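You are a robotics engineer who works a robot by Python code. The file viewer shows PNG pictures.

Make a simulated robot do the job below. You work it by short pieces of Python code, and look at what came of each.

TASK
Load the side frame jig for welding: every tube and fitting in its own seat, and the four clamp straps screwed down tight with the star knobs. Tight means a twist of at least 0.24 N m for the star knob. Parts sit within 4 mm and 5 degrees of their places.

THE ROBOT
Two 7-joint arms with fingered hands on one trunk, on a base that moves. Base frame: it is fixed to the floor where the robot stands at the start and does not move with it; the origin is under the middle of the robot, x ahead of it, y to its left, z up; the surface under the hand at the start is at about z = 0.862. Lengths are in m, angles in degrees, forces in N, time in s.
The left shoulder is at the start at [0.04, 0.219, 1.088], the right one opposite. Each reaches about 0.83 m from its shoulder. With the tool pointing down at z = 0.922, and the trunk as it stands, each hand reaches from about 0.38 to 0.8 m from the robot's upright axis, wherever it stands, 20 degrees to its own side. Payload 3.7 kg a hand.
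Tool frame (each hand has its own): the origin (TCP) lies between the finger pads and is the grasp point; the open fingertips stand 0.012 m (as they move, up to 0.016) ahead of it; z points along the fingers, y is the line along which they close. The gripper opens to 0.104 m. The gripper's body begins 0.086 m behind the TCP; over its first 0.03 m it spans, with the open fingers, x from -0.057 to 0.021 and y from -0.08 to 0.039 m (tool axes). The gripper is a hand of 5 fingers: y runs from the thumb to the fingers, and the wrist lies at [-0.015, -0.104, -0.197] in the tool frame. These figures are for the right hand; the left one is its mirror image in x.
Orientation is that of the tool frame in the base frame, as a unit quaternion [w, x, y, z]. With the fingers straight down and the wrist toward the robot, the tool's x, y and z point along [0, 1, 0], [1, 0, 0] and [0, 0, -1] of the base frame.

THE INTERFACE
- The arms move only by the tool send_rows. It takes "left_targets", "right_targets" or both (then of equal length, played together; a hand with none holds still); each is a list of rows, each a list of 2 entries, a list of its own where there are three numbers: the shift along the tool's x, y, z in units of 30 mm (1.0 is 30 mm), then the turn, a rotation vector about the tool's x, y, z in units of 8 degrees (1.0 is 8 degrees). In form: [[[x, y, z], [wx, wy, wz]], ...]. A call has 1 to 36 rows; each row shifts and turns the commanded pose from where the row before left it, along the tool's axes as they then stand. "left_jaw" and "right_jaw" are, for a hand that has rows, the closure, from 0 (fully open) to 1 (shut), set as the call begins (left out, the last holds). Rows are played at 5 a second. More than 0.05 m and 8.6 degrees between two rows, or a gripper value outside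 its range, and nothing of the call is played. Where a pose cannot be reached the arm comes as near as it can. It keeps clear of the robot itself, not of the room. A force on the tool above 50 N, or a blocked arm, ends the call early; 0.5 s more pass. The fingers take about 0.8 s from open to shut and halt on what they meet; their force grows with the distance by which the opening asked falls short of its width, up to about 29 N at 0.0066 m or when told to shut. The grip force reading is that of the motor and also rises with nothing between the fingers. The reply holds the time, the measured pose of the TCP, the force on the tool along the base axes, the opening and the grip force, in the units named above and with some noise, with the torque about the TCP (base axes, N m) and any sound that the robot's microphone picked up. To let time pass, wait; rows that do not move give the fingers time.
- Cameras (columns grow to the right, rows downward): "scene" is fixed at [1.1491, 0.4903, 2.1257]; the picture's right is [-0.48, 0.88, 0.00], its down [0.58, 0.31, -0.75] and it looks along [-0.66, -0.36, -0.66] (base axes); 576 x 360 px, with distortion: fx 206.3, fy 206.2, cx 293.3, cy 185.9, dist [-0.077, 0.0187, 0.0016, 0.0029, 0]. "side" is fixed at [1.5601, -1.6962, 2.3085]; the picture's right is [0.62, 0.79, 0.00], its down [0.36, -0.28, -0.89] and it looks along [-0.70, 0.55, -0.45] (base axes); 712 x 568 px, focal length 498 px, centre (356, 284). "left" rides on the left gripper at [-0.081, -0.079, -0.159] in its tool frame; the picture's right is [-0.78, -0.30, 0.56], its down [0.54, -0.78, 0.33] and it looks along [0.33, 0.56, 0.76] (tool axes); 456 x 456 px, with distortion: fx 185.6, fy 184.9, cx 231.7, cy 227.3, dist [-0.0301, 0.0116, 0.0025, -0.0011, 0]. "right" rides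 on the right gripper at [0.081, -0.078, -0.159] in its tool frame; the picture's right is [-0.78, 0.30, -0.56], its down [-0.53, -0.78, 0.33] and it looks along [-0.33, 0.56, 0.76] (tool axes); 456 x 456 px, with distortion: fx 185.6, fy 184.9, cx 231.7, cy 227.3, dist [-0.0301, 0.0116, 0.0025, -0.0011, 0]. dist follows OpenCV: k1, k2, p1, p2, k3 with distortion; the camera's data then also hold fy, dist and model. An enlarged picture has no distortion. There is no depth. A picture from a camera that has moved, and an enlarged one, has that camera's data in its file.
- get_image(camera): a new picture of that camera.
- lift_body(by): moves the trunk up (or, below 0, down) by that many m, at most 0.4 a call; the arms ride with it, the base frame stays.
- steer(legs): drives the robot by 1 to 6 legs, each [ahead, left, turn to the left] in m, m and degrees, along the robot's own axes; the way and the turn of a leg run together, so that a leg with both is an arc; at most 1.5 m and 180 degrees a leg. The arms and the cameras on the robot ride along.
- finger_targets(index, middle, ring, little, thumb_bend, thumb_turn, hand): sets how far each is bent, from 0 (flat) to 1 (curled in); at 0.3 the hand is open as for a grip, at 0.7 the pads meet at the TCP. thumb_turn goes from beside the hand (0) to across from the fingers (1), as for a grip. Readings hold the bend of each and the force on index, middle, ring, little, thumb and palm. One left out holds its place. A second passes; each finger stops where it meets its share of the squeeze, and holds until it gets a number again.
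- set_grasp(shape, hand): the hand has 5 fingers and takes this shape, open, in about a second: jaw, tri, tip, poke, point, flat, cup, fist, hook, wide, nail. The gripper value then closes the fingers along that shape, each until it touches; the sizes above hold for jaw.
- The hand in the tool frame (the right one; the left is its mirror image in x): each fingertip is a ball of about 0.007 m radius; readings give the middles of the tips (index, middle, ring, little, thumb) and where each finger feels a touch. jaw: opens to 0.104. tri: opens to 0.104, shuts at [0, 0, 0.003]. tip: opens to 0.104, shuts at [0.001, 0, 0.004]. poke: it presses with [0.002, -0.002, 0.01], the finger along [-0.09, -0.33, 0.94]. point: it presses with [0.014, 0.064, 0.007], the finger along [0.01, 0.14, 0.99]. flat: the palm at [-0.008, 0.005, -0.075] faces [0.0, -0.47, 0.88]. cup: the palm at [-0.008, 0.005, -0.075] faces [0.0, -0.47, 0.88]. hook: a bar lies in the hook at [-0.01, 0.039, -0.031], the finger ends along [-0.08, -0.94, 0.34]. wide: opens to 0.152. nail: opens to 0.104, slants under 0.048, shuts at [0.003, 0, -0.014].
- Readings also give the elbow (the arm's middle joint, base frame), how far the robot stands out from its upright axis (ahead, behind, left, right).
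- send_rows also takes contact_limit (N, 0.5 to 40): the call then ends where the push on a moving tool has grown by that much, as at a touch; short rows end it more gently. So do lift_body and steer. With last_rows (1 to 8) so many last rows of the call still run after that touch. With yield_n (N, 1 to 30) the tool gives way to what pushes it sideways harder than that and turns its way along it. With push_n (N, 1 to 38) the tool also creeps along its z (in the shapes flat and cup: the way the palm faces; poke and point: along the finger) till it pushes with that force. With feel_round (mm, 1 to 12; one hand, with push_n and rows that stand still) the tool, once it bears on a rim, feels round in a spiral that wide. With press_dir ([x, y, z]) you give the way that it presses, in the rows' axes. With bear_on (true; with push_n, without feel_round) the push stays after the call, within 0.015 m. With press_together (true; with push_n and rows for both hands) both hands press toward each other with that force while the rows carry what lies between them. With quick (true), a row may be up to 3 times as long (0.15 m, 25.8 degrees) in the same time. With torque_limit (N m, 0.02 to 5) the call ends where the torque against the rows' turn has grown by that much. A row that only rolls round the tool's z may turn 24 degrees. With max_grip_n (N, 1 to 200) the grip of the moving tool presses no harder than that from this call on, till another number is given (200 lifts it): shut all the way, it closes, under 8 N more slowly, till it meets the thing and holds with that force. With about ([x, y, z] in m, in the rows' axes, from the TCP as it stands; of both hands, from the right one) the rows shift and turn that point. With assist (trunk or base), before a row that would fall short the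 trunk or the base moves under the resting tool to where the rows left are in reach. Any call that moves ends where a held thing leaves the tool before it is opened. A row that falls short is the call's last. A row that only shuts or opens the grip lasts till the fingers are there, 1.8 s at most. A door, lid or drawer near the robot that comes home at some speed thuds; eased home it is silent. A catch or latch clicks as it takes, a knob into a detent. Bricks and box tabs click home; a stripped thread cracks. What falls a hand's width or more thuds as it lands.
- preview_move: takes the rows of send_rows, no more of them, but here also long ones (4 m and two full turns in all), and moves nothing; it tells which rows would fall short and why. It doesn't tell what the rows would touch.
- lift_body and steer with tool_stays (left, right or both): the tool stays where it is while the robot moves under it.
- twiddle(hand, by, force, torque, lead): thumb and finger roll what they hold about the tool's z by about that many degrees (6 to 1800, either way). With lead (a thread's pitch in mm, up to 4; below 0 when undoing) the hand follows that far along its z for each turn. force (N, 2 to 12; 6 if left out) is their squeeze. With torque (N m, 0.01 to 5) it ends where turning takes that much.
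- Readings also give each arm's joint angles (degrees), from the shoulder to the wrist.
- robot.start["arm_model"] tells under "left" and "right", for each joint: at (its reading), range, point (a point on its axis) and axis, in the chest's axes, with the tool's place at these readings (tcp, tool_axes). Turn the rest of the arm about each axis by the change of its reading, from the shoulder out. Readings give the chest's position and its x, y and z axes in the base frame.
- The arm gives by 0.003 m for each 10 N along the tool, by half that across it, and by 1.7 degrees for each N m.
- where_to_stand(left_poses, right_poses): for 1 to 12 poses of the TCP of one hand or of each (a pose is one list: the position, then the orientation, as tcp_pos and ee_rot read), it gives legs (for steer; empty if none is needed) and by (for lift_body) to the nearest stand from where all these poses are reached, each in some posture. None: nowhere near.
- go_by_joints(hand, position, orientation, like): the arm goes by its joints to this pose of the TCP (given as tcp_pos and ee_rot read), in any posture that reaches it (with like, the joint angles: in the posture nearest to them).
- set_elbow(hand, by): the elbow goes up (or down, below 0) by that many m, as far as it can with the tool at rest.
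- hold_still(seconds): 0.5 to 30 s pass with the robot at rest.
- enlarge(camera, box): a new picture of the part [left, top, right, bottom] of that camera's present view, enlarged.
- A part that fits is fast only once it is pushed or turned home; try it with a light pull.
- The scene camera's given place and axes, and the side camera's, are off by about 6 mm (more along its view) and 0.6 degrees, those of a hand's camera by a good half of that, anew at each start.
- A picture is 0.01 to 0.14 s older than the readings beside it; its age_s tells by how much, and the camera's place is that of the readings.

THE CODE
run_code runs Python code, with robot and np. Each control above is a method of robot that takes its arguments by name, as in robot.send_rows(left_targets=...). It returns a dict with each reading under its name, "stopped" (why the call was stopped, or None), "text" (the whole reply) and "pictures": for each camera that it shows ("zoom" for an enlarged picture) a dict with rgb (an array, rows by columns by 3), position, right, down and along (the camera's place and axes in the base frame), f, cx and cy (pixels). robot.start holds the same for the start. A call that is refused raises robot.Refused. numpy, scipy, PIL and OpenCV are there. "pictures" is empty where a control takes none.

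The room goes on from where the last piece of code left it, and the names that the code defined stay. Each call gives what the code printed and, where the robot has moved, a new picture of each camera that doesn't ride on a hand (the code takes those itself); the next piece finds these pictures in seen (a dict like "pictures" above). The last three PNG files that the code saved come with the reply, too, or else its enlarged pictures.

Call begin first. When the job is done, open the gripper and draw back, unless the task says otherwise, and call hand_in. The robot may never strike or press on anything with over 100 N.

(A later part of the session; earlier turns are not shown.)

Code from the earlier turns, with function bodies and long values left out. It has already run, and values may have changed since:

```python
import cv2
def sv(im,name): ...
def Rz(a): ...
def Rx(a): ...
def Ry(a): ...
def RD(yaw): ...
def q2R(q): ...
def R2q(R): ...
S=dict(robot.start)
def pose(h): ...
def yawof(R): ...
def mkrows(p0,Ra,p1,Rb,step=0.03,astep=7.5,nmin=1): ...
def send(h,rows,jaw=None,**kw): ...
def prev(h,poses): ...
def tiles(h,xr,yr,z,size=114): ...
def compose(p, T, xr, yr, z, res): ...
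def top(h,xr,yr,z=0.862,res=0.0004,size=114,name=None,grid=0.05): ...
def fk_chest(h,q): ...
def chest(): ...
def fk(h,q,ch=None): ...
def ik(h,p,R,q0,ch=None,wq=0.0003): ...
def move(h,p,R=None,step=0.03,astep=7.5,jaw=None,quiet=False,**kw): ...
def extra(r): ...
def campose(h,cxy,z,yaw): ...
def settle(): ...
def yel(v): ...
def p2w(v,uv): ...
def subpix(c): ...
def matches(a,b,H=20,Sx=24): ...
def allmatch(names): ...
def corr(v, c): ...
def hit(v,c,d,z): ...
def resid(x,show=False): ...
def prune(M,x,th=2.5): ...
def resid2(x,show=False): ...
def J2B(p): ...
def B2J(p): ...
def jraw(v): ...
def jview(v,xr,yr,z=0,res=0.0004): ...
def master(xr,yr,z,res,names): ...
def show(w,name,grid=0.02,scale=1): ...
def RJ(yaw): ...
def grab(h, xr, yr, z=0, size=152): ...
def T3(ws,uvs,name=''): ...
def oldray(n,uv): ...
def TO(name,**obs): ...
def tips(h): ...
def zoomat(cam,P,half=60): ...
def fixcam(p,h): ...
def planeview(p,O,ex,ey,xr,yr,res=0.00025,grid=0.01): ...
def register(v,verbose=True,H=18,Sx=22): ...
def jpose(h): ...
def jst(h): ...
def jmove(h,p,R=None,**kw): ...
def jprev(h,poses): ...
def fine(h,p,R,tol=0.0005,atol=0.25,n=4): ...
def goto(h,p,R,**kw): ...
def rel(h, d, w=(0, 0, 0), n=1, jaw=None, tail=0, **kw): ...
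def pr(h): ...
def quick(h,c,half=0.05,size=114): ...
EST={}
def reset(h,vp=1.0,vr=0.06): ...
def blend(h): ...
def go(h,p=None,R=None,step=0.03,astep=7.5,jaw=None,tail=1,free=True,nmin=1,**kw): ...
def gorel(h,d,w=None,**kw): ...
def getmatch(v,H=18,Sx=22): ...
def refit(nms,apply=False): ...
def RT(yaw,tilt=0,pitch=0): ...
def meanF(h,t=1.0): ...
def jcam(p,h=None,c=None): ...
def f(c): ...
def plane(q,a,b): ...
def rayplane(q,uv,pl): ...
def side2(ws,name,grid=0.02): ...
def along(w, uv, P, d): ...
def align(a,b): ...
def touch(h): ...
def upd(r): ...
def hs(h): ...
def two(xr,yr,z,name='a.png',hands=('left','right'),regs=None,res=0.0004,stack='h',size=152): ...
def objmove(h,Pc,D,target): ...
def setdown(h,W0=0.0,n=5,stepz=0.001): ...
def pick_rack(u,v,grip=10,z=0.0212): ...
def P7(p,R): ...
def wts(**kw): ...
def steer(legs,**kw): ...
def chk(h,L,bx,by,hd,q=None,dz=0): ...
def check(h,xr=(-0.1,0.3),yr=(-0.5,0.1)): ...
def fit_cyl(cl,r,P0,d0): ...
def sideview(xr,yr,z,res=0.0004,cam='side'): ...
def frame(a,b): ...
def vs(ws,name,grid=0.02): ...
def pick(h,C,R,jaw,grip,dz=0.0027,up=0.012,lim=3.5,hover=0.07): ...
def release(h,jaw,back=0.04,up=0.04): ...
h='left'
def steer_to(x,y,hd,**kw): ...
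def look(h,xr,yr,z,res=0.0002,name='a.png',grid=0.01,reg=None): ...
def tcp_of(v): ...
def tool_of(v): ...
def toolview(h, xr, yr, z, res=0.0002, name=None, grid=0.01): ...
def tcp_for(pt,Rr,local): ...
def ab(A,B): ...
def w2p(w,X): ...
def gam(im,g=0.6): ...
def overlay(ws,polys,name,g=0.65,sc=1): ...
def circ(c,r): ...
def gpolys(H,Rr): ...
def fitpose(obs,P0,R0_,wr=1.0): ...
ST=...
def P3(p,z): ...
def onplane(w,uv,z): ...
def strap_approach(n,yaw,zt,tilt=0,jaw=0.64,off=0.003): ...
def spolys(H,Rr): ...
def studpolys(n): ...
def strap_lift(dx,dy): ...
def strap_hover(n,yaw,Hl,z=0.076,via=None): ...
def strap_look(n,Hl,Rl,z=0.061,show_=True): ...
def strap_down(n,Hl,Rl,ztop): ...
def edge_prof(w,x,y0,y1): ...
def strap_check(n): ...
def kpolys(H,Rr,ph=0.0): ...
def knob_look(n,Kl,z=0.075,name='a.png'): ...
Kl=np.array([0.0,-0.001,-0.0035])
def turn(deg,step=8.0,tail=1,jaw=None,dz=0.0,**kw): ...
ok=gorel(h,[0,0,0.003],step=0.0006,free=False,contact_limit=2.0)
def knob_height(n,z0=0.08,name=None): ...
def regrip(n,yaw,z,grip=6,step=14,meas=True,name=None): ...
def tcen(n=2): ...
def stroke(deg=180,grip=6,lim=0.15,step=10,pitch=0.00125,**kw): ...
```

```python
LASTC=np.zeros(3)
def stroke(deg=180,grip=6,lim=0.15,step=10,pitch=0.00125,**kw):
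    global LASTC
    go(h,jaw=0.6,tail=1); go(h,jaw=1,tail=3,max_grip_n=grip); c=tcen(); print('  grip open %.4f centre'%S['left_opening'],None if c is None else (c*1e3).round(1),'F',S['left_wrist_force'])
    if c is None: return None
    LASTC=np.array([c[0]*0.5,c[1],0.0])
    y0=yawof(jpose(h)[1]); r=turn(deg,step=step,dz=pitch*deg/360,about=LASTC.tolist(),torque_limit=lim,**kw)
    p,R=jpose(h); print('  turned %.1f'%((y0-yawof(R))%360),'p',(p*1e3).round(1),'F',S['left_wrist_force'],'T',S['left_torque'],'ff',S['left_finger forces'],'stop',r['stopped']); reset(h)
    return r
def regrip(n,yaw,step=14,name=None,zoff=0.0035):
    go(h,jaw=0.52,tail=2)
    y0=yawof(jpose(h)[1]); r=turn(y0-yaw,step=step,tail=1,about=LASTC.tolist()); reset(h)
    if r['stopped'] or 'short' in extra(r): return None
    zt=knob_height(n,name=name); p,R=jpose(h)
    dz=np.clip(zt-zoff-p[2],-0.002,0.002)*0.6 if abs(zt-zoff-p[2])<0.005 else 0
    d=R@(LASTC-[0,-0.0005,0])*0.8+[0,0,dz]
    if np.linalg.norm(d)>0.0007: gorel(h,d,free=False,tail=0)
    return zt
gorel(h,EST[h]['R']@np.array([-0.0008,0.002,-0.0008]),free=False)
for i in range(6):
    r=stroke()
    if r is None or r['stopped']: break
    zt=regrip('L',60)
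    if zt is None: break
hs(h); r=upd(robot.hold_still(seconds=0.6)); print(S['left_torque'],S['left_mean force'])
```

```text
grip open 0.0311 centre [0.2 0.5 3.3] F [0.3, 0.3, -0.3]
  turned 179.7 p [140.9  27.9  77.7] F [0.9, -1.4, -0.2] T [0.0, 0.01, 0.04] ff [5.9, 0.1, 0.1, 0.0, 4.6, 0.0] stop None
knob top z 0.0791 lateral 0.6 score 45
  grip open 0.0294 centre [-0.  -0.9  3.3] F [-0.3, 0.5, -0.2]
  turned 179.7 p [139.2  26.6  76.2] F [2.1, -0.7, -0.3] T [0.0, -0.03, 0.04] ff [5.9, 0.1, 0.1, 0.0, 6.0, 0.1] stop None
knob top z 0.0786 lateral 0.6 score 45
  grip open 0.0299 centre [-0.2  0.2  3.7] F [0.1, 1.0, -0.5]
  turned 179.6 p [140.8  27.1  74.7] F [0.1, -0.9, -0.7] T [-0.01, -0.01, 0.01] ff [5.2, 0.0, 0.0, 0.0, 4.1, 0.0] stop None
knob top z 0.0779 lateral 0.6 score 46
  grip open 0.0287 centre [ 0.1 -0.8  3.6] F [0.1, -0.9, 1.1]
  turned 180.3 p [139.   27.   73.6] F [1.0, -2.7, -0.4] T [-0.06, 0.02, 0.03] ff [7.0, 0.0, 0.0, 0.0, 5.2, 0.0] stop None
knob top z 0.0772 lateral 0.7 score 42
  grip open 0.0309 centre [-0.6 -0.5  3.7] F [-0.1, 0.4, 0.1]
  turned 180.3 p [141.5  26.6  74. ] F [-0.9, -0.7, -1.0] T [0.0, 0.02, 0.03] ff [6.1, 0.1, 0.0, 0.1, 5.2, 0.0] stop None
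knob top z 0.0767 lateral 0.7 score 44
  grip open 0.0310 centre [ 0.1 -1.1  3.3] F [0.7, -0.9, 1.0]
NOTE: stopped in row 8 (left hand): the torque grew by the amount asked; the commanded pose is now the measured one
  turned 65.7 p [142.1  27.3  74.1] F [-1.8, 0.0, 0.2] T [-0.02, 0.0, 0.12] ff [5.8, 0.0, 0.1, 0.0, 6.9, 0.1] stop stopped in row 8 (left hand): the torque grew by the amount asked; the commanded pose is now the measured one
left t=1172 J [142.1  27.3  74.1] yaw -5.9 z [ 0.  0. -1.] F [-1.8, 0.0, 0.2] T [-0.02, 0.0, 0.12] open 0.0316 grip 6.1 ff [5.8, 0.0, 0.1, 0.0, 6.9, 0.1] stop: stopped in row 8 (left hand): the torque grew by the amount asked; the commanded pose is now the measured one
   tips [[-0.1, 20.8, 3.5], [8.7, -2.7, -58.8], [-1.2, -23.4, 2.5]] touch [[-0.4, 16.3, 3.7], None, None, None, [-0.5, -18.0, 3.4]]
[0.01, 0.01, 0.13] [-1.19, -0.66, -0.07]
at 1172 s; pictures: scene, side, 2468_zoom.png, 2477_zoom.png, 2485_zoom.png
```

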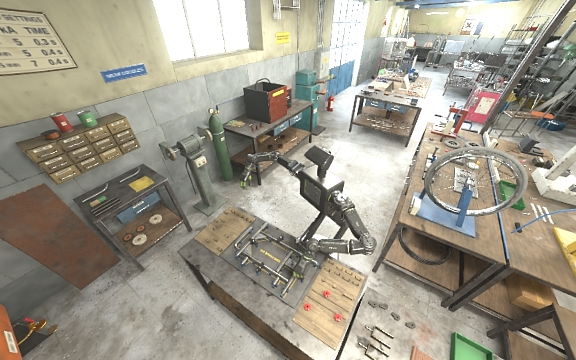

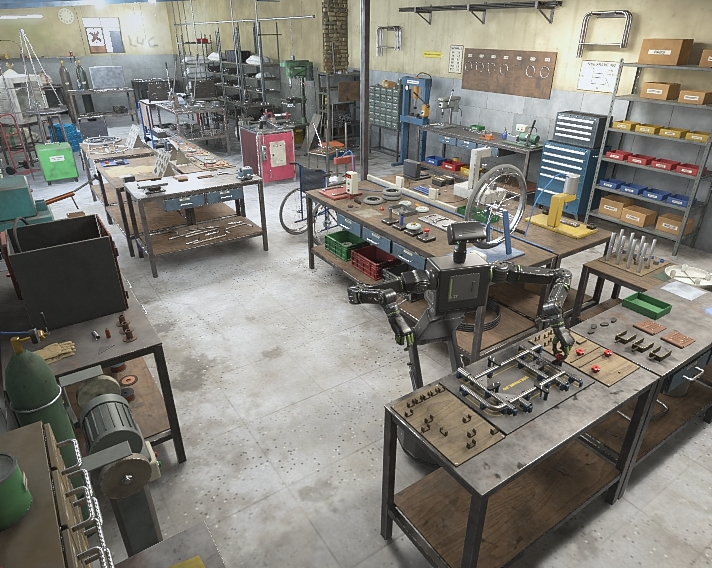

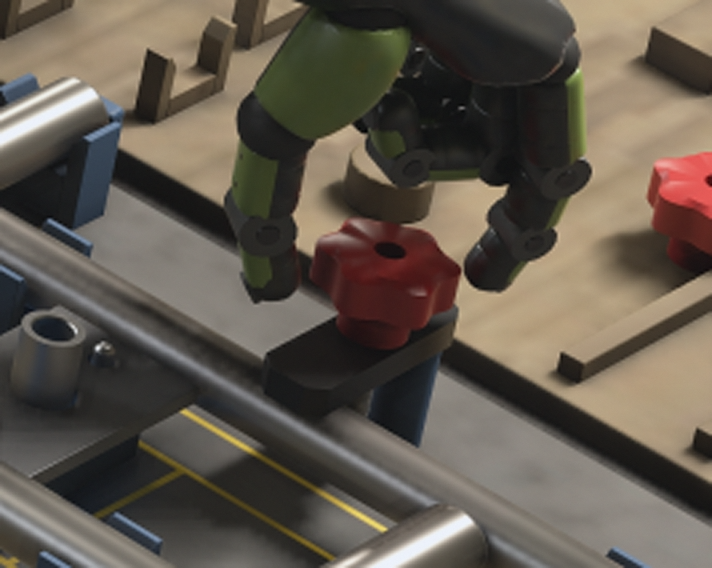

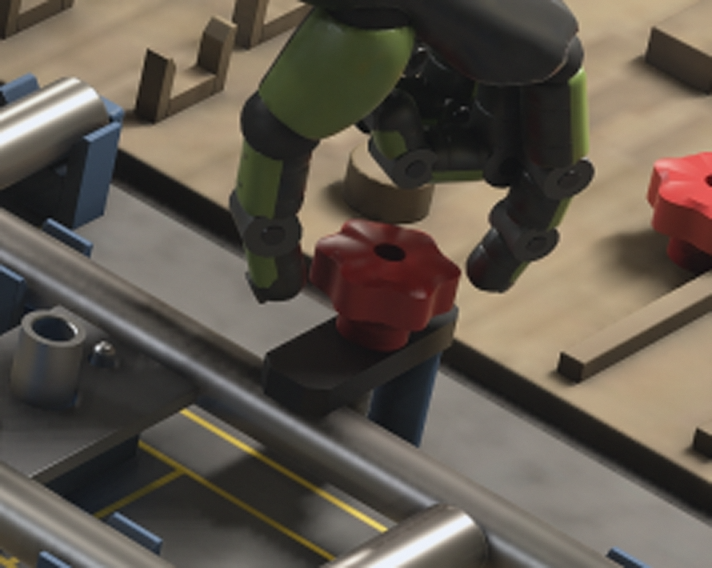

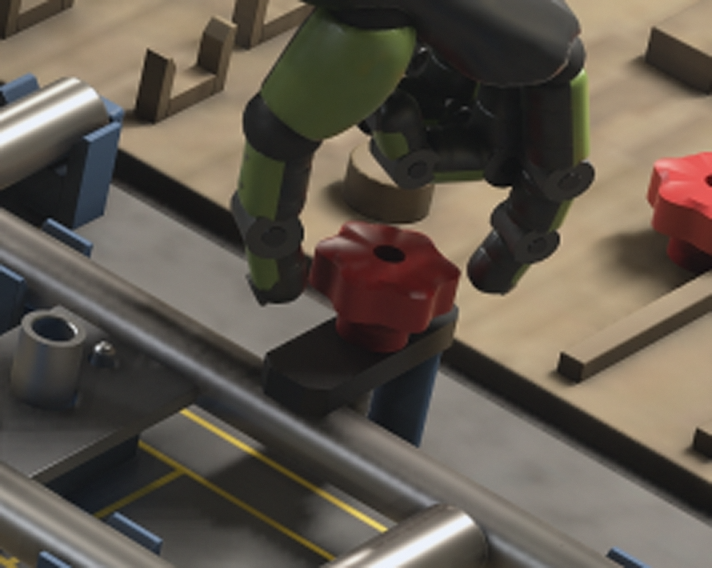

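```python
def meanT(n=3):
    L=[]
    for i in range(n): settle(); L.append(S[h+'_torque'])
    return np.mean(L,0)
def tighten(target=0.40,grip=16,step=3.0,nmax=25):
    go(h,jaw=1,tail=3,max_grip_n=grip); c=tcen(); print('grip',S['left_opening'],S['left_finger forces'],c,'T',meanT(2))
    ab_=[float(c[0])*0.5,float(c[1]),0]
    for i in range(nmax):
        r=turn(step,step=step,tail=2,about=ab_); T_=(meanT(2)*2+np.array(r['left_torque']))/3; t=touch(h)
        print('  yaw %.1f Tz %.3f'%(yawof(jpose(h)[1]),T_[2]),'F',S['left_mean force'],'open',S['left_opening'],'touch',t[0],t[4],'stop',r['stopped'])
        if T_[2]>=target or r['stopped']: break
    reset(h); return T_[2]
wt0=toolview(h,(-0.04,0.04),(-0.04,0.04),-0.0035,0.000125)
print(tighten())
wt=toolview(h,(-0.04,0.04),(-0.04,0.04),-0.0035,0.000125); side2([wt0,wt],'a.png',grid=0.01)
```

```text
grip 0.0281 [15.0, 0.0, 0.1, 0.1, 16.4, 0.0] [-0.0004 -0.0006  0.0035] T [-0.015 -0.005  0.185]
  yaw -8.3 Tz 0.217 F [-1.25, -1.24, -0.5] open 0.0295 touch [-2.0, 15.8, 3.9] [0.5, -17.9, 3.1] stop None
  yaw -11.7 Tz 0.230 F [-1.26, -0.19, -0.39] open 0.0287 touch [-1.8, 17.7, 4.5] [1.0, -18.1, 2.6] stop None
  yaw -14.5 Tz 0.243 F [-1.14, -0.66, 0.09] open 0.0286 touch [-1.7, 16.6, 4.0] [-0.2, -18.0, 2.7] stop None
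  yaw -17.6 Tz 0.240 F [-1.02, -0.65, -0.15] open 0.0286 touch [-2.6, 16.9, 4.1] [0.0, -17.8, 2.7] stop None
  yaw -20.2 Tz 0.263 F [-1.26, -0.48, -0.2] open 0.0286 touch [-2.1, 16.7, 3.6] [0.2, -17.9, 3.8] stop None
  yaw -23.5 Tz 0.263 F [-1.33, -0.47, 0.27] open 0.0285 touch [-2.1, 16.3, 4.1] [-0.4, -18.3, 3.5] stop None
  yaw -26.7 Tz 0.313 F [-1.25, -1.38, 0.1] open 0.0285 touch [-2.2, 17.5, 3.8] [0.6, -18.1, 3.8] stop None
  yaw -29.4 Tz 0.300 F [-1.4, -1.36, 0.34] open 0.0283 touch [-2.2, 17.2, 4.3] [0.0, -17.9, 3.4] stop None
  yaw -32.4 Tz 0.317 F [-1.87, -1.55, 0.09] open 0.0283 touch [-2.2, 16.7, 3.9] [1.2, -18.4, 3.1] stop None
  yaw -35.3 Tz 0.353 F [-1.91, -1.7, -0.1] open 0.0283 touch [-2.0, 16.9, 3.9] [0.9, -18.5, 2.6] stop None
  yaw -38.3 Tz 0.353 F [-3.13, -0.5, 0.07] open 0.0283 touch [-1.1, 16.9, 3.7] [0.6, -18.1, 3.1] stop None
  yaw -41.2 Tz 0.363 F [-4.24, -0.75, -0.1] open 0.0283 touch [-2.1, 15.9, 3.8] [1.2, -18.1, 3.5] stop None
  yaw -44.2 Tz 0.397 F [-4.61, -0.58, 0.12] open 0.0283 touch [-2.1, 17.7, 3.7] [0.8, -18.0, 3.2] stop None
  yaw -47.4 Tz 0.390 F [-4.93, -0.79, 0.01] open 0.0283 touch [-1.7, 16.3, 3.7] [0.4, -17.8, 2.8] stop None
  yaw -50.2 Tz 0.423 F [-4.36, -0.65, 0.07] open 0.0283 touch [-1.4, 16.6, 4.1] [0.5, -18.3, 2.8] stop None
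0.42333333333333334
at 1201 s; pictures: scene, side, a.png
```

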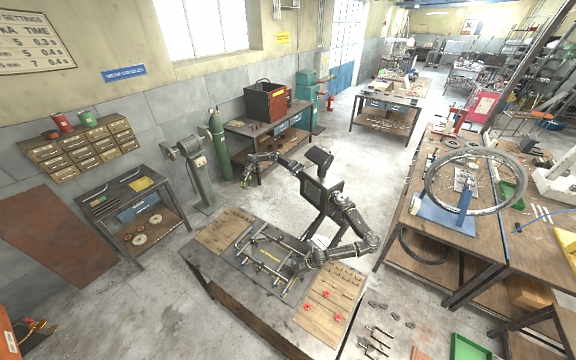

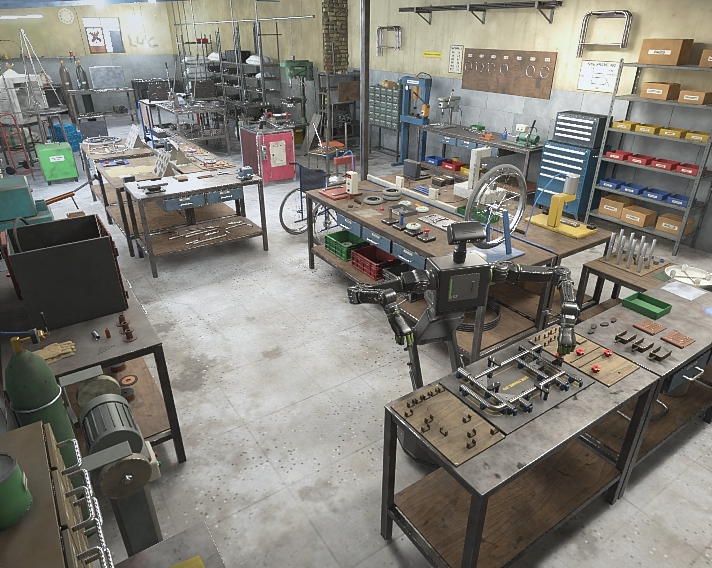

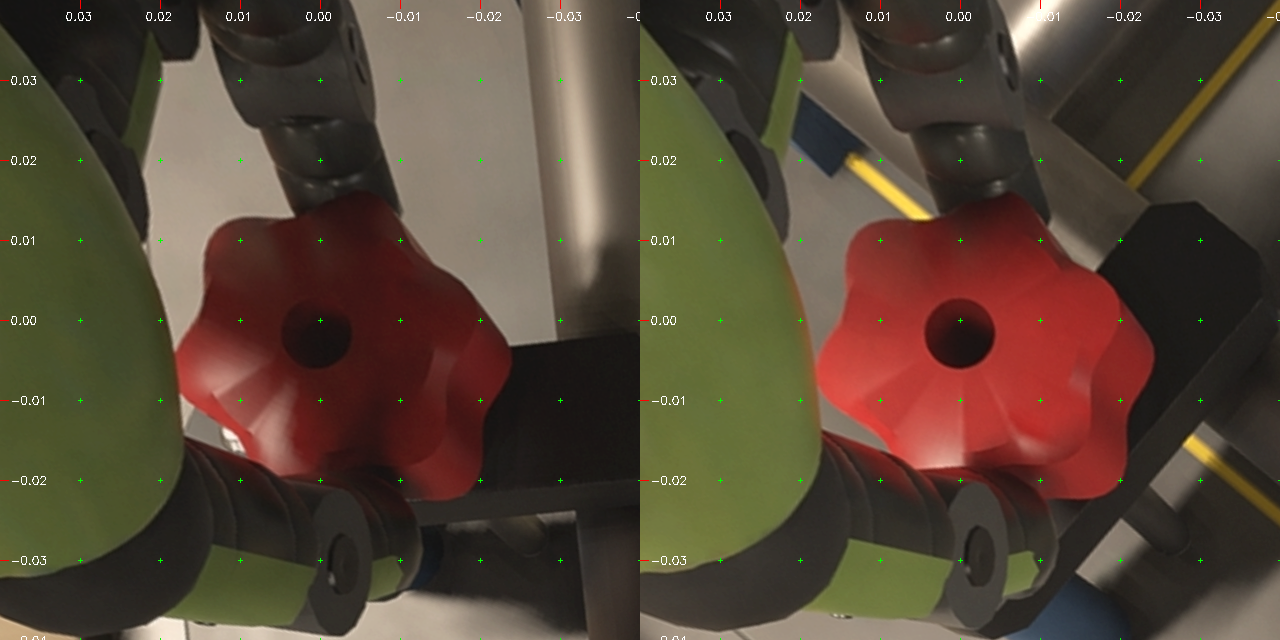

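```python
go(h,jaw=0.52,tail=3,max_grip_n=6); print(meanT(4)); hs(h); robot.hold_still(seconds=2)
wt2=toolview(h,(-0.04,0.04),(-0.04,0.04),-0.0035,0.000125); side2([wt,wt2],'a.png',grid=0.01)
gorel(h,[0,0,0.03],step=0.006,contact_limit=2.5,tail=0); gorel(h,[0,0,0.02])
def knob_phase(w,c=None):
    im=cv2.GaussianBlur(w['rgb'].astype(np.float32),(0,0),2); red=im[...,0]-0.5*(im[...,1]+im[...,2]); return red
print(go(h,[0.2589,0.1553,0.11],RD(0)),go(h,[0.2589,0.1553,0.075]))
ws=look(h,(0.22,0.30),(0.115,0.195),0.027,res=0.00016,name='b.png')
```

```text
[-0.0075 -0.0125 -0.01  ]
left t=1205 J [142.   27.4  74.3] yaw -49.6 z [ 0.002  0.005 -1.   ] F [0.0, -0.1, -0.7] T [0.01, 0.0, -0.01] open 0.0503 grip 0.1 ff [0.1, 0.0, 0.0, 0.1, 0.0, 0.1] stop: None
   tips [[-1.2, 32.0, 4.4], [9.7, -3.6, -48.6], [0.2, -32.6, 3.3]] touch [None, None, None, None, None]
True True
cams [0.1793 0.0753 0.2329] [ 1.1991 -1.844   1.4485]
at 1213 s; pictures: scene, side, a.png, b.png
```

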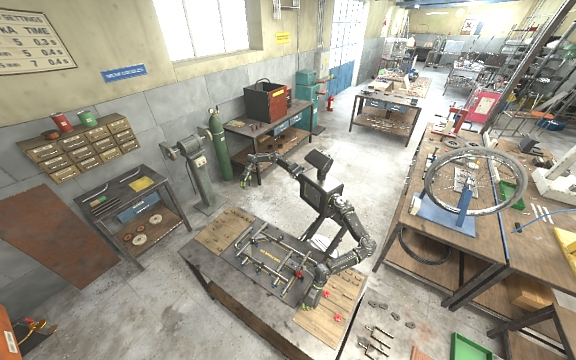

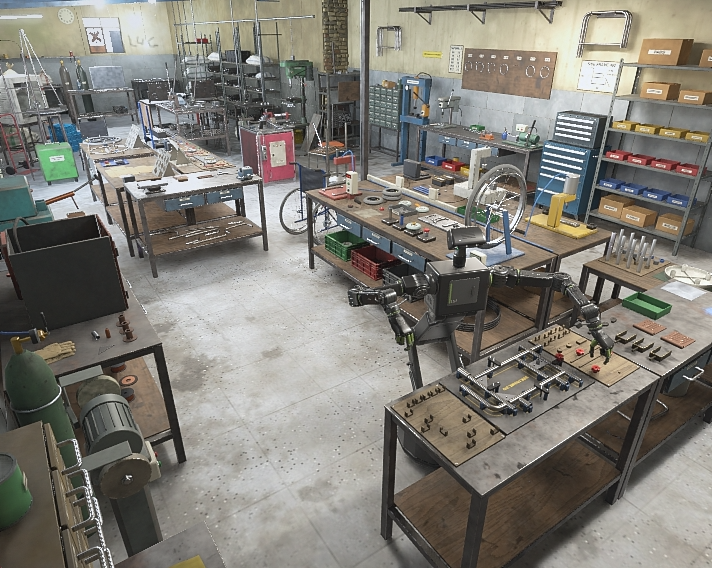

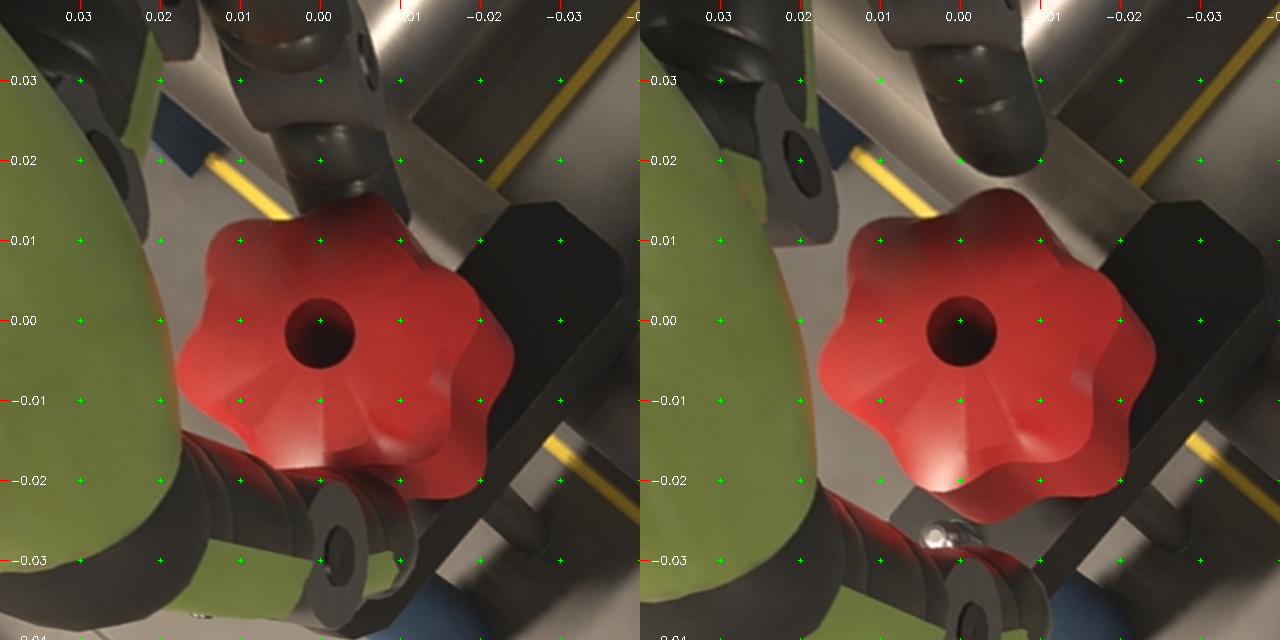

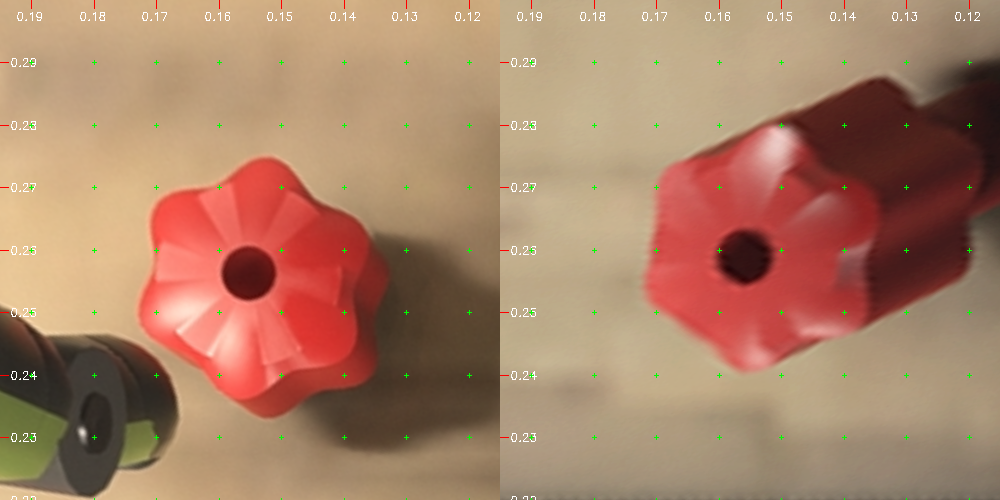

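```python
def knob_approach(c,yaw,z=0.0235):
    T_=P3(c,z); print(jprev(h,[(T_+[0,0,0.05],RD(yaw)),(T_,RD(yaw))]))
    go(h,T_+[0,0,0.05],RD(yaw),jaw=0.52); go(h,T_+[0,0,0.02],step=0.01); ok=go(h,T_,step=0.003,contact_limit=2.5); hs(h)
    return toolview(h,(-0.04,0.04),(-0.04,0.04),-0.0035,0.000125,'b.png')
wt=knob_approach((0.2575,0.1553),23)
```

```text
every row is in reach
left t=1218 J [256.3 155.   22.8] yaw 22.8 z [ 0.001 -0.003 -1.   ] F [0.3, -0.5, -1.5] T [0.0, 0.01, 0.02] open 0.0503 grip 0.0 ff [0.0, 0.0, 0.0, 0.0, 0.0, 0.0] stop: None
   tips [[-1.2, 32.0, 4.4], [9.7, -3.6, -48.6], [0.2, -32.6, 3.3]] touch [None, None, None, None, None]
at 1218 s; pictures: scene, side, b.png
```

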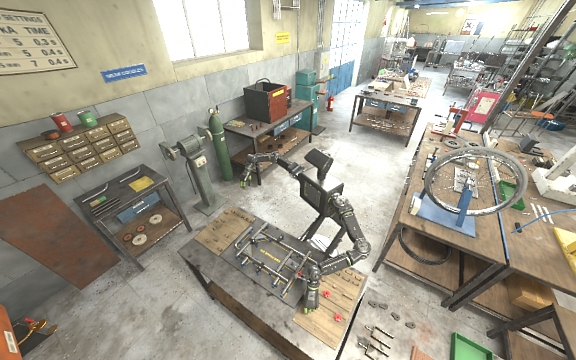

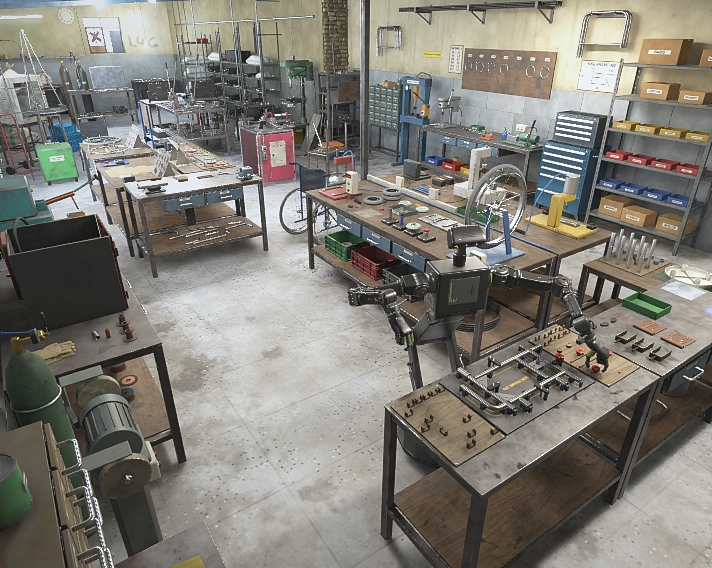

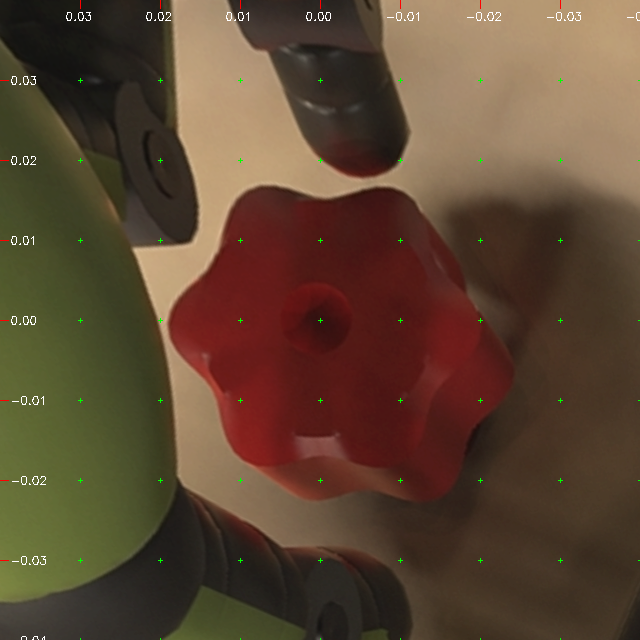

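```python
def knob_take(n,yaw,dx=0,dy=0):
    if abs(dx)+abs(dy)>0: gorel(h,EST[h]['R']@np.array([dx,dy,0]),free=False,tail=0)
    go(h,jaw=0.6,tail=2); go(h,jaw=1,tail=4,max_grip_n=4); go(h,jaw=1,tail=2,max_grip_n=6); hs(h)
    ok=gorel(h,[0,0,0.014],step=0.002,free=False,contact_limit=4); print(ok,meanF(h,0.6)); hs(h)
    if not(ok and 0.024<S['left_opening']<0.036): return None
    c=tcen(3); Kl=np.array([c[0]*0.5,c[1],-0.003]); print('Kl',Kl)
    p=EST[h]['p'].copy(); p[2]=0.125; go(h,p,step=0.012)
    Ts=P3(ST[n][0],0)-RD(yaw)@np.r_[Kl[:2],0]
    print(jprev(h,[(Ts+[0,0,0.125],RD(yaw)),(Ts+[0,0,0.075],RD(yaw))]))
    ok=go(h,Ts+[0,0,0.125],RD(yaw),step=0.018,astep=6) and go(h,Ts+[0,0,0.092],step=0.006); hs(h)
    return Kl
Kl=knob_take('T',30,0.0003,0.0005)
if Kl is not None:
    ws,Pt,Rt=knob_look('T',Kl)
    rows=[[[0,0,0],[0,0,1.0]]]*17; print(robot.preview_move(left_targets=rows)['text'][:300])
```

```text
left t=1221 J [256.7 155.4  22.5] yaw 22.8 z [ 0.001 -0.003 -1.   ] F [0.3, 0.1, 0.3] T [0.01, -0.01, 0.02] open 0.0276 grip 5.9 ff [6.1, 0.1, 0.0, 0.0, 6.2, 0.0] stop: None
   tips [[0.1, 21.3, 3.6], [8.5, -3.3, -57.9], [-0.1, -22.0, 2.5]] touch [[0.4, 16.3, 3.9], None, None, None, [-0.1, -16.8, 2.6]]
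True [ 0.17  0.26 -0.53]
left t=1224 J [257.9 155.2  37. ] yaw 22.8 z [ 0.001 -0.003 -1.   ] F [-0.1, 0.2, 0.4] T [0.03, -0.01, -0.01] open 0.0274 grip 6.4 ff [6.1, 0.0, 0.0, 0.0, 6.1, 0.0] stop: None
   tips [[0.1, 21.3, 3.6], [8.5, -3.3, -57.9], [-0.1, -22.0, 2.5]] touch [[0.5, 15.5, 4.0], None, None, None, [0.3, -16.2, 2.2]]
Kl [ 0.     -0.0004 -0.003 ]
every row is in reach
left t=1234 J [ 227.4 -206.2   93. ] yaw 30.1 z [ 0.002 -0.001 -1.   ] F [0.3, 0.7, -1.7] T [-0.01, 0.03, -0.03] open 0.0274 grip 5.8 ff [6.1, 0.0, 0.0, 0.1, 6.1, 0.0] stop: None
   tips [[0.1, 21.3, 3.6], [8.5, -3.3, -57.9], [1.5, -23.1, 3.1]] touch [[-0.3, 16.4, 4.4], None, None, None, [-0.3, -17.4, 3.0]]
register n=50 apparent-true mm [-0.9  -1.19] rms after 0.02 dc [-0.63 -0.08  1.63  0.01 -0.03 -0.02]
cams [ 0.2019 -0.3138  0.2525] [ 1.1991 -1.844   1.4485]
tool [ 0.2295 -0.2057  0.0933] 30.15516533842861 knob top [ 0.2291 -0.2059  0.0963] off [ 0.7184 -0.9237]
every row is in reach
left fingertips at the last pose, as now bent (base frame): [[0.687, -0.017, 0.949], [0.703, 0.003, 1.011], [0.719, -0.002, 1.018], [0.73, -0.004, 1.023], [0.703, 0.024, 0.95]]
at 1234 s; pictures: scene, side, a.png
```

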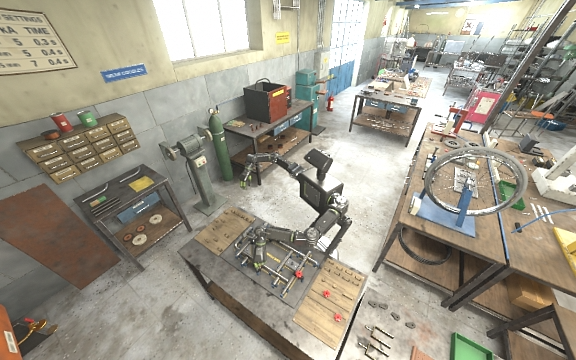

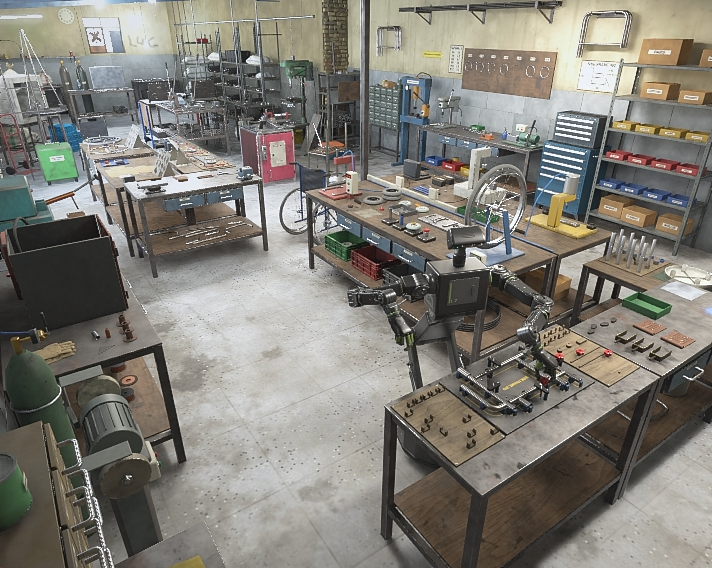

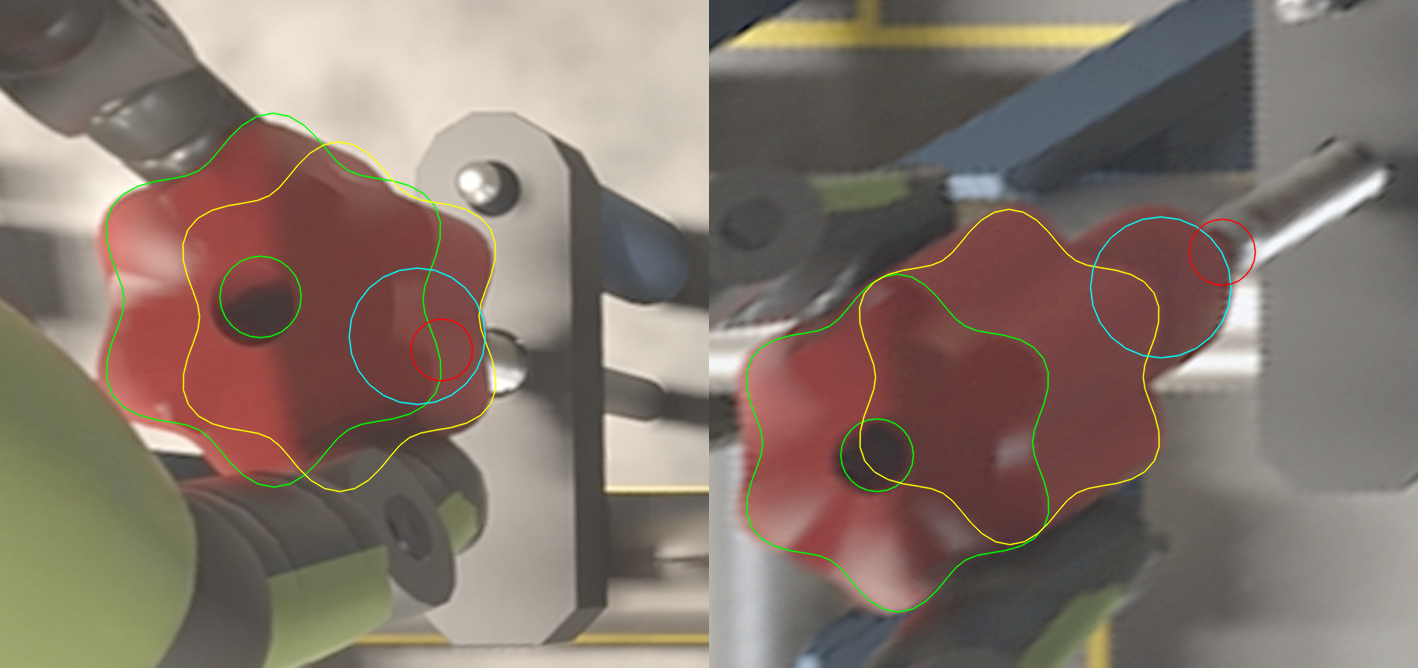

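```python
def knob_seat():
    ok=gorel(h,[0,0,-0.020],step=0.001,free=False,contact_limit=2.0); hs(h); F_=meanF(h,0.6); print(ok,F_); return jpose(h)[0][2]
z=knob_seat()
if z<0.0815:
    LASTC=np.r_[Kl[:2],0]; r=turn(120,about=LASTC.tolist(),push_n=2.5,torque_limit=0.15); hs(h); reset(h)
    gorel(h,[0,0,0.001],free=False,tail=0)
    zt=regrip('T',30,name='b.png')
    for i in range(3):
        r=stroke(120)
        if r is None or r['stopped']: break
        zt=regrip('T',30,name='b.png')
        if zt is None: break
else: knob_look('T',Kl)
```

```text
NOTE: stopped in row 16 (left hand): the force on the tool changed by as much as was asked; the commanded pose now lies on the row's line, as far along as the tool got
left t=1238 J [ 228.9 -204.7   77.5] yaw 30.1 z [ 0.002 -0.001 -1.   ] F [0.0, -1.8, -0.2] T [-0.01, -0.03, 0.0] open 0.0288 grip 5.4 ff [6.2, 0.0, 0.1, 0.1, 6.8, 0.0] stop: stopped in row 16 (left hand): the force on the tool changed by as much as was asked; the commanded pose now lies on the row's line, as far along as the tool got
   tips [[0.1, 21.3, 3.6], [8.5, -3.3, -57.9], [0.4, -22.5, 3.8]] touch [[0.4, 16.7, 2.8], None, None, None, [-0.4, -17.2, 3.8]]
False [-0.72 -1.23 -1.03]
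left t=1242 J [ 228.4 -205.7   77.9] yaw -90.0 z [ 0.  0. -1.] F [-0.8, -1.4, 1.0] T [0.01, -0.01, 0.05] open 0.0293 grip 6.7 ff [6.8, 0.0, 0.0, 0.0, 5.9, 0.0] stop: None
   tips [[0.1, 21.3, 3.6], [8.5, -3.3, -57.9], [0.1, -22.2, 2.5]] touch [[0.0, 16.7, 4.7], None, None, None, [0.6, -17.4, 2.4]]
knob top z 0.0812 lateral 0.3 score 53
  grip open 0.0296 centre [ 0.1 -0.5  3.6] F [-0.1, 0.6, -0.2]
  turned 120.3 p [ 227.7 -206.3   77.1] F [0.4, -1.4, 0.3] T [-0.01, -0.02, 0.03] ff [6.6, 0.0, 0.0, 0.1, 4.8, 0.0] stop None
knob top z 0.0809 lateral 0.4 score 54
  grip open 0.0300 centre [-0.  -1.2  3.7] F [0.8, 0.1, -0.3]
  turned 120.2 p [ 228.8 -208.    77.3] F [-0.7, 1.9, 0.2] T [0.01, 0.02, 0.03] ff [4.7, 0.0, 0.0, 0.0, 6.3, 0.0] stop None
knob top z 0.0803 lateral 0.4 score 58
  grip open 0.0310 centre [0.2 0.  3.7] F [0.2, 0.5, -0.1]
  turned 120.1 p [ 227.2 -205.3   76.1] F [0.7, -1.0, -0.3] T [-0.01, 0.01, 0.04] ff [5.8, 0.0, 0.0, 0.1, 5.3, 0.0] stop None
knob top z 0.0799 lateral 0.5 score 57
at 1278 s; pictures: scene, side, b.png
```

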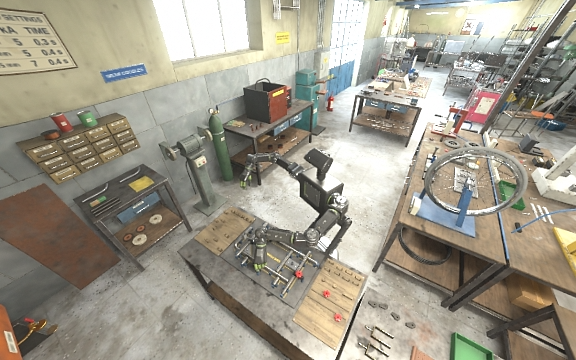

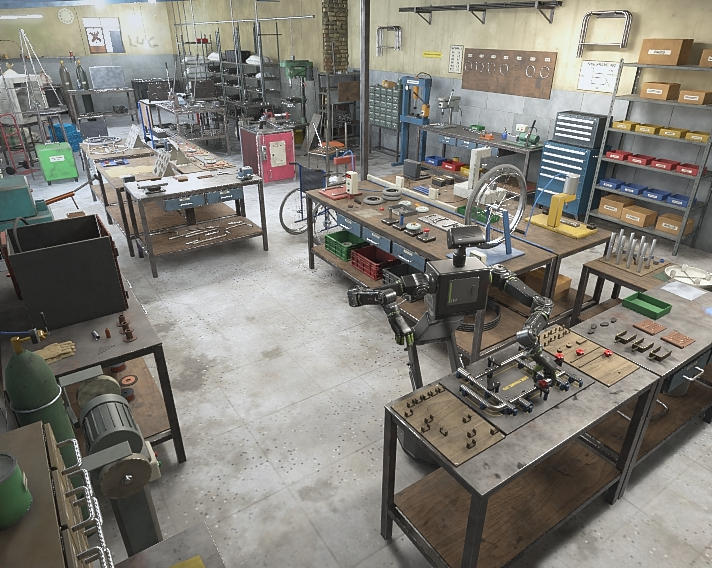

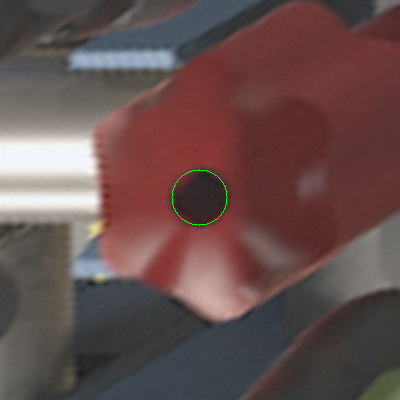

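```python
def rundown(n,y0,deg,nmax):
    for i in range(nmax):
        r=stroke(deg)
        if r is None: return None
        if r['stopped']: return 'torque' in r['stopped']
        zt=regrip(n,y0,name='b.png')
        if zt is None: return None
    return False
print(rundown('T',30,120,10)); hs(h); print(meanT(2))
```

```text
grip open 0.0311 centre [-0.3 -0.1  3.8] F [-0.9, -0.2, 0.0]
  turned 120.1 p [ 228.7 -205.5   77.8] F [-2.6, -0.6, -0.6] T [0.0, -0.02, 0.04] ff [5.3, 0.0, 0.1, 0.0, 5.4, 0.1] stop None
knob top z 0.0794 lateral 0.4 score 59
  grip open 0.0272 centre [-0.2  0.2  3.4] F [-1.5, -0.3, 0.7]
  turned 120.1 p [ 227.9 -205.3   75.3] F [-0.4, -2.5, 0.1] T [-0.05, 0.02, 0.02] ff [6.8, 0.0, 0.1, 0.0, 4.7, 0.0] stop None
knob top z 0.0791 lateral 0.4 score 56
  grip open 0.0287 centre [ 0.5 -0.9  3.2] F [-0.2, 0.6, 0.1]
  turned 120.2 p [ 228.2 -206.6   74.5] F [-0.6, -1.3, -0.4] T [-0.02, 0.01, 0.03] ff [6.4, 0.0, 0.1, 0.0, 4.9, 0.0] stop None
knob top z 0.0787 lateral 0.3 score 57
  grip open 0.0274 centre [-0.1 -2.1  3.8] F [0.1, -0.2, -0.4]
  turned 120.2 p [ 227.6 -207.7   74.7] F [0.2, 1.6, -0.4] T [0.03, 0.01, 0.05] ff [4.9, 0.0, 0.1, 0.0, 7.2, 0.1] stop None
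knob top z 0.0783 lateral 0.5 score 58
  grip open 0.0277 centre [-0.4  0.2  3.4] F [-0.5, 1.3, 0.7]
  turned 120.2 p [ 227.9 -206.    75.6] F [-0.2, -1.9, -0.1] T [-0.02, -0.02, 0.02] ff [6.5, 0.0, 0.1, 0.1, 5.3, 0.1] stop None
knob top z 0.0778 lateral 0.5 score 57
  grip open 0.0305 centre [-0.5 -1.   4. ] F [-0.9, 0.7, -0.5]
  turned 120.3 p [ 228.5 -206.3   72.7] F [-0.5, 1.3, 0.6] T [-0.01, 0.0, 0.02] ff [5.0, 0.0, 0.1, 0.0, 6.0, 0.0] stop None
knob top z 0.0774 lateral 0.5 score 57
  grip open 0.0302 centre [-0.6 -1.   3.5] F [-0.9, 0.1, 0.4]
  turned 120.1 p [ 227.7 -206.5   74.2] F [0.0, 1.1, -0.1] T [0.04, 0.0, 0.05] ff [5.0, 0.0, 0.1, 0.0, 6.1, 0.0] stop None
knob top z 0.0770 lateral 0.5 score 60
  grip open 0.0308 centre [-0.8  0.3  3.2] F [-0.5, 0.7, -0.1]
  turned 120.1 p [ 230.1 -205.4   73. ] F [-1.3, -0.8, -0.2] T [-0.01, 0.01, 0.06] ff [5.6, 0.1, 0.1, 0.0, 5.2, 0.0] stop None
knob top z 0.0766 lateral 0.5 score 58
  grip open 0.0283 centre [-0.1 -0.7  3.1] F [-1.5, -0.6, -0.2]
NOTE: stopped in row 7 (left hand): the torque grew by the amount asked; the commanded pose is now the measured one
  turned 61.8 p [ 227.4 -206.4   71.4] F [-0.5, 0.5, -0.2] T [0.0, -0.03, 0.17] ff [6.5, 0.0, 0.0, 0.0, 7.7, 0.0] stop stopped in row 7 (left hand): the torque grew by the amount asked; the commanded pose is now the measured one
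True
left t=1370 J [ 227.4 -206.4   71.4] yaw -31.8 z [-0.005  0.001 -1.   ] F [-0.5, 0.5, -0.2] T [0.0, -0.03, 0.17] open 0.0293 grip 5.8 ff [6.5, 0.0, 0.0, 0.0, 7.7, 0.0] stop: stopped in row 7 (left hand): the torque grew by the amount asked; the commanded pose is now the measured one
   tips [[-0.9, 21.0, 3.4], [9.1, -2.1, -59.6], [-0.6, -23.5, 2.3]] touch [[-0.3, 16.7, 4.5], None, None, None, [0.0, -19.2, 2.7]]
[ 0.01  -0.025  0.185]
at 1371 s; pictures: scene, side, b.png
```

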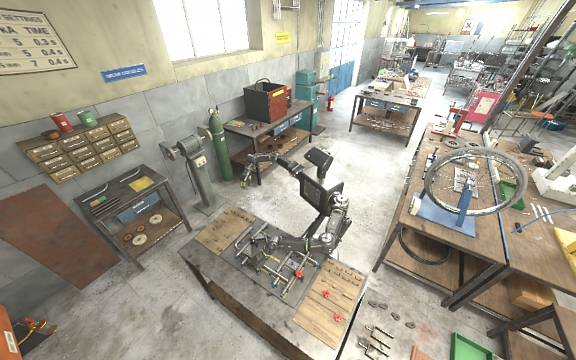

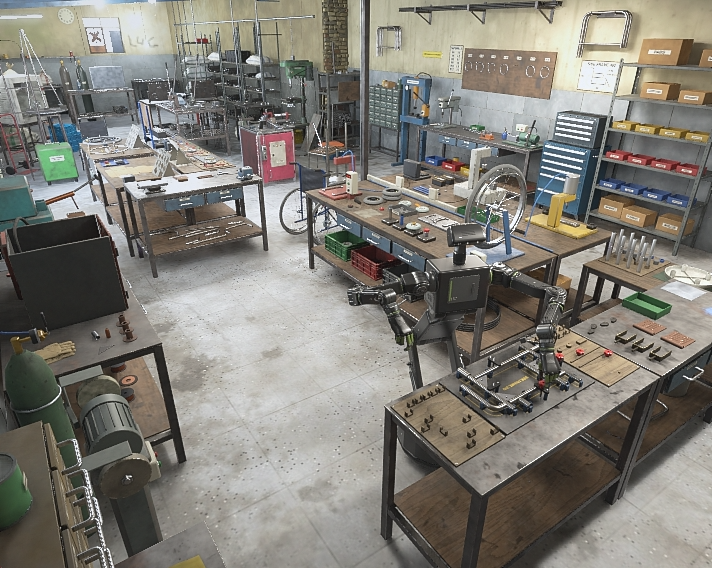

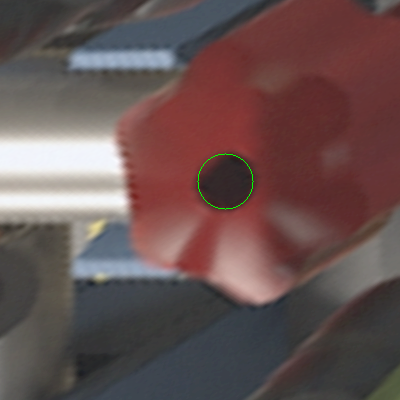

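```python
def finish_knob():
    T_=tighten(step=4.0,nmax=14)
    wa=toolview(h,(-0.04,0.04),(-0.04,0.04),-0.0035,0.000125)
    go(h,jaw=0.52,tail=3,max_grip_n=6); print('free torque',meanT(3)); hs(h)
    wb=toolview(h,(-0.04,0.04),(-0.04,0.04),-0.0035,0.000125); side2([wa,wb],'a.png',grid=0.01); return T_
T_=finish_knob()
if T_>0.36:
    gorel(h,[0,0,0.03],step=0.006,contact_limit=2.5,tail=0); gorel(h,[0,0,0.025])
    print(go(h,[0.1357,0.2135,0.125],RD(0)),go(h,[0.1357,0.2135,0.075]))
    ws=look(h,(0.095,0.175),(0.175,0.255),0.027,res=0.00016,name='b.png')
```

```text
grip 0.0274 [15.3, 0.0, 0.0, 0.1, 17.2, 0.1] [-0.0002 -0.0014  0.0035] T [-0.005  0.005  0.22 ]
  yaw -35.8 Tz 0.243 F [-2.62, -2.23, -0.08] open 0.0279 touch [-0.7, 17.1, 4.2] [1.7, -18.6, 2.6] stop None
  yaw -40.0 Tz 0.247 F [-4.12, -1.19, -0.17] open 0.0269 touch [-0.8, 15.8, 4.0] [1.2, -18.7, 3.1] stop None
  yaw -43.6 Tz 0.250 F [-3.18, -1.78, -0.01] open 0.0271 touch [-1.0, 15.9, 4.1] [1.0, -19.2, 2.9] stop None
  yaw -47.8 Tz 0.267 F [-2.66, -2.19, -0.28] open 0.0276 touch [-0.9, 16.7, 3.6] [1.9, -18.8, 3.0] stop None
  yaw -51.6 Tz 0.290 F [-2.55, -2.27, 0.66] open 0.0277 touch [-1.7, 16.8, 4.0] [2.4, -18.2, 2.8] stop None
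  yaw -55.6 Tz 0.330 F [-2.55, -2.16, -0.34] open 0.0276 touch [-1.3, 17.6, 4.0] [1.4, -18.3, 2.5] stop None
  yaw -59.6 Tz 0.320 F [-3.62, -1.19, 0.14] open 0.028 touch [-0.8, 17.4, 3.5] [0.5, -19.5, 2.9] stop None
  yaw -63.7 Tz 0.373 F [-4.85, -0.12, 0.13] open 0.028 touch [-0.7, 17.8, 4.5] [0.9, -19.4, 3.2] stop None
  yaw -67.8 Tz 0.377 F [-3.98, -0.82, 0.56] open 0.028 touch [-0.4, 17.2, 4.0] [0.5, -19.0, 3.4] stop None
  yaw -71.6 Tz 0.407 F [-1.84, 1.01, -0.15] open 0.0282 touch [-3.3, 16.4, 3.3] [1.4, -19.3, 2.6] stop None
free torque [ 0.0033 -0.0033  0.0133]
left t=1394 J [ 228.2 -207.5   72.2] yaw -72.3 z [-0.004 -0.003 -1.   ] F [0.2, -0.2, 0.5] T [0.0, 0.01, -0.02] open 0.0502 grip 0.1 ff [0.1, 0.0, 0.0, 0.0, 0.0, 0.0] stop: None
   tips [[0.4, 31.6, 3.4], [9.4, -4.2, -48.8], [-0.9, -33.1, 3.1]] touch [None, None, None, None, None]
True True
cams [0.0576 0.1332 0.233 ] [ 1.1991 -1.844   1.4485]
at 1401 s; pictures: scene, side, a.png, b.png
```

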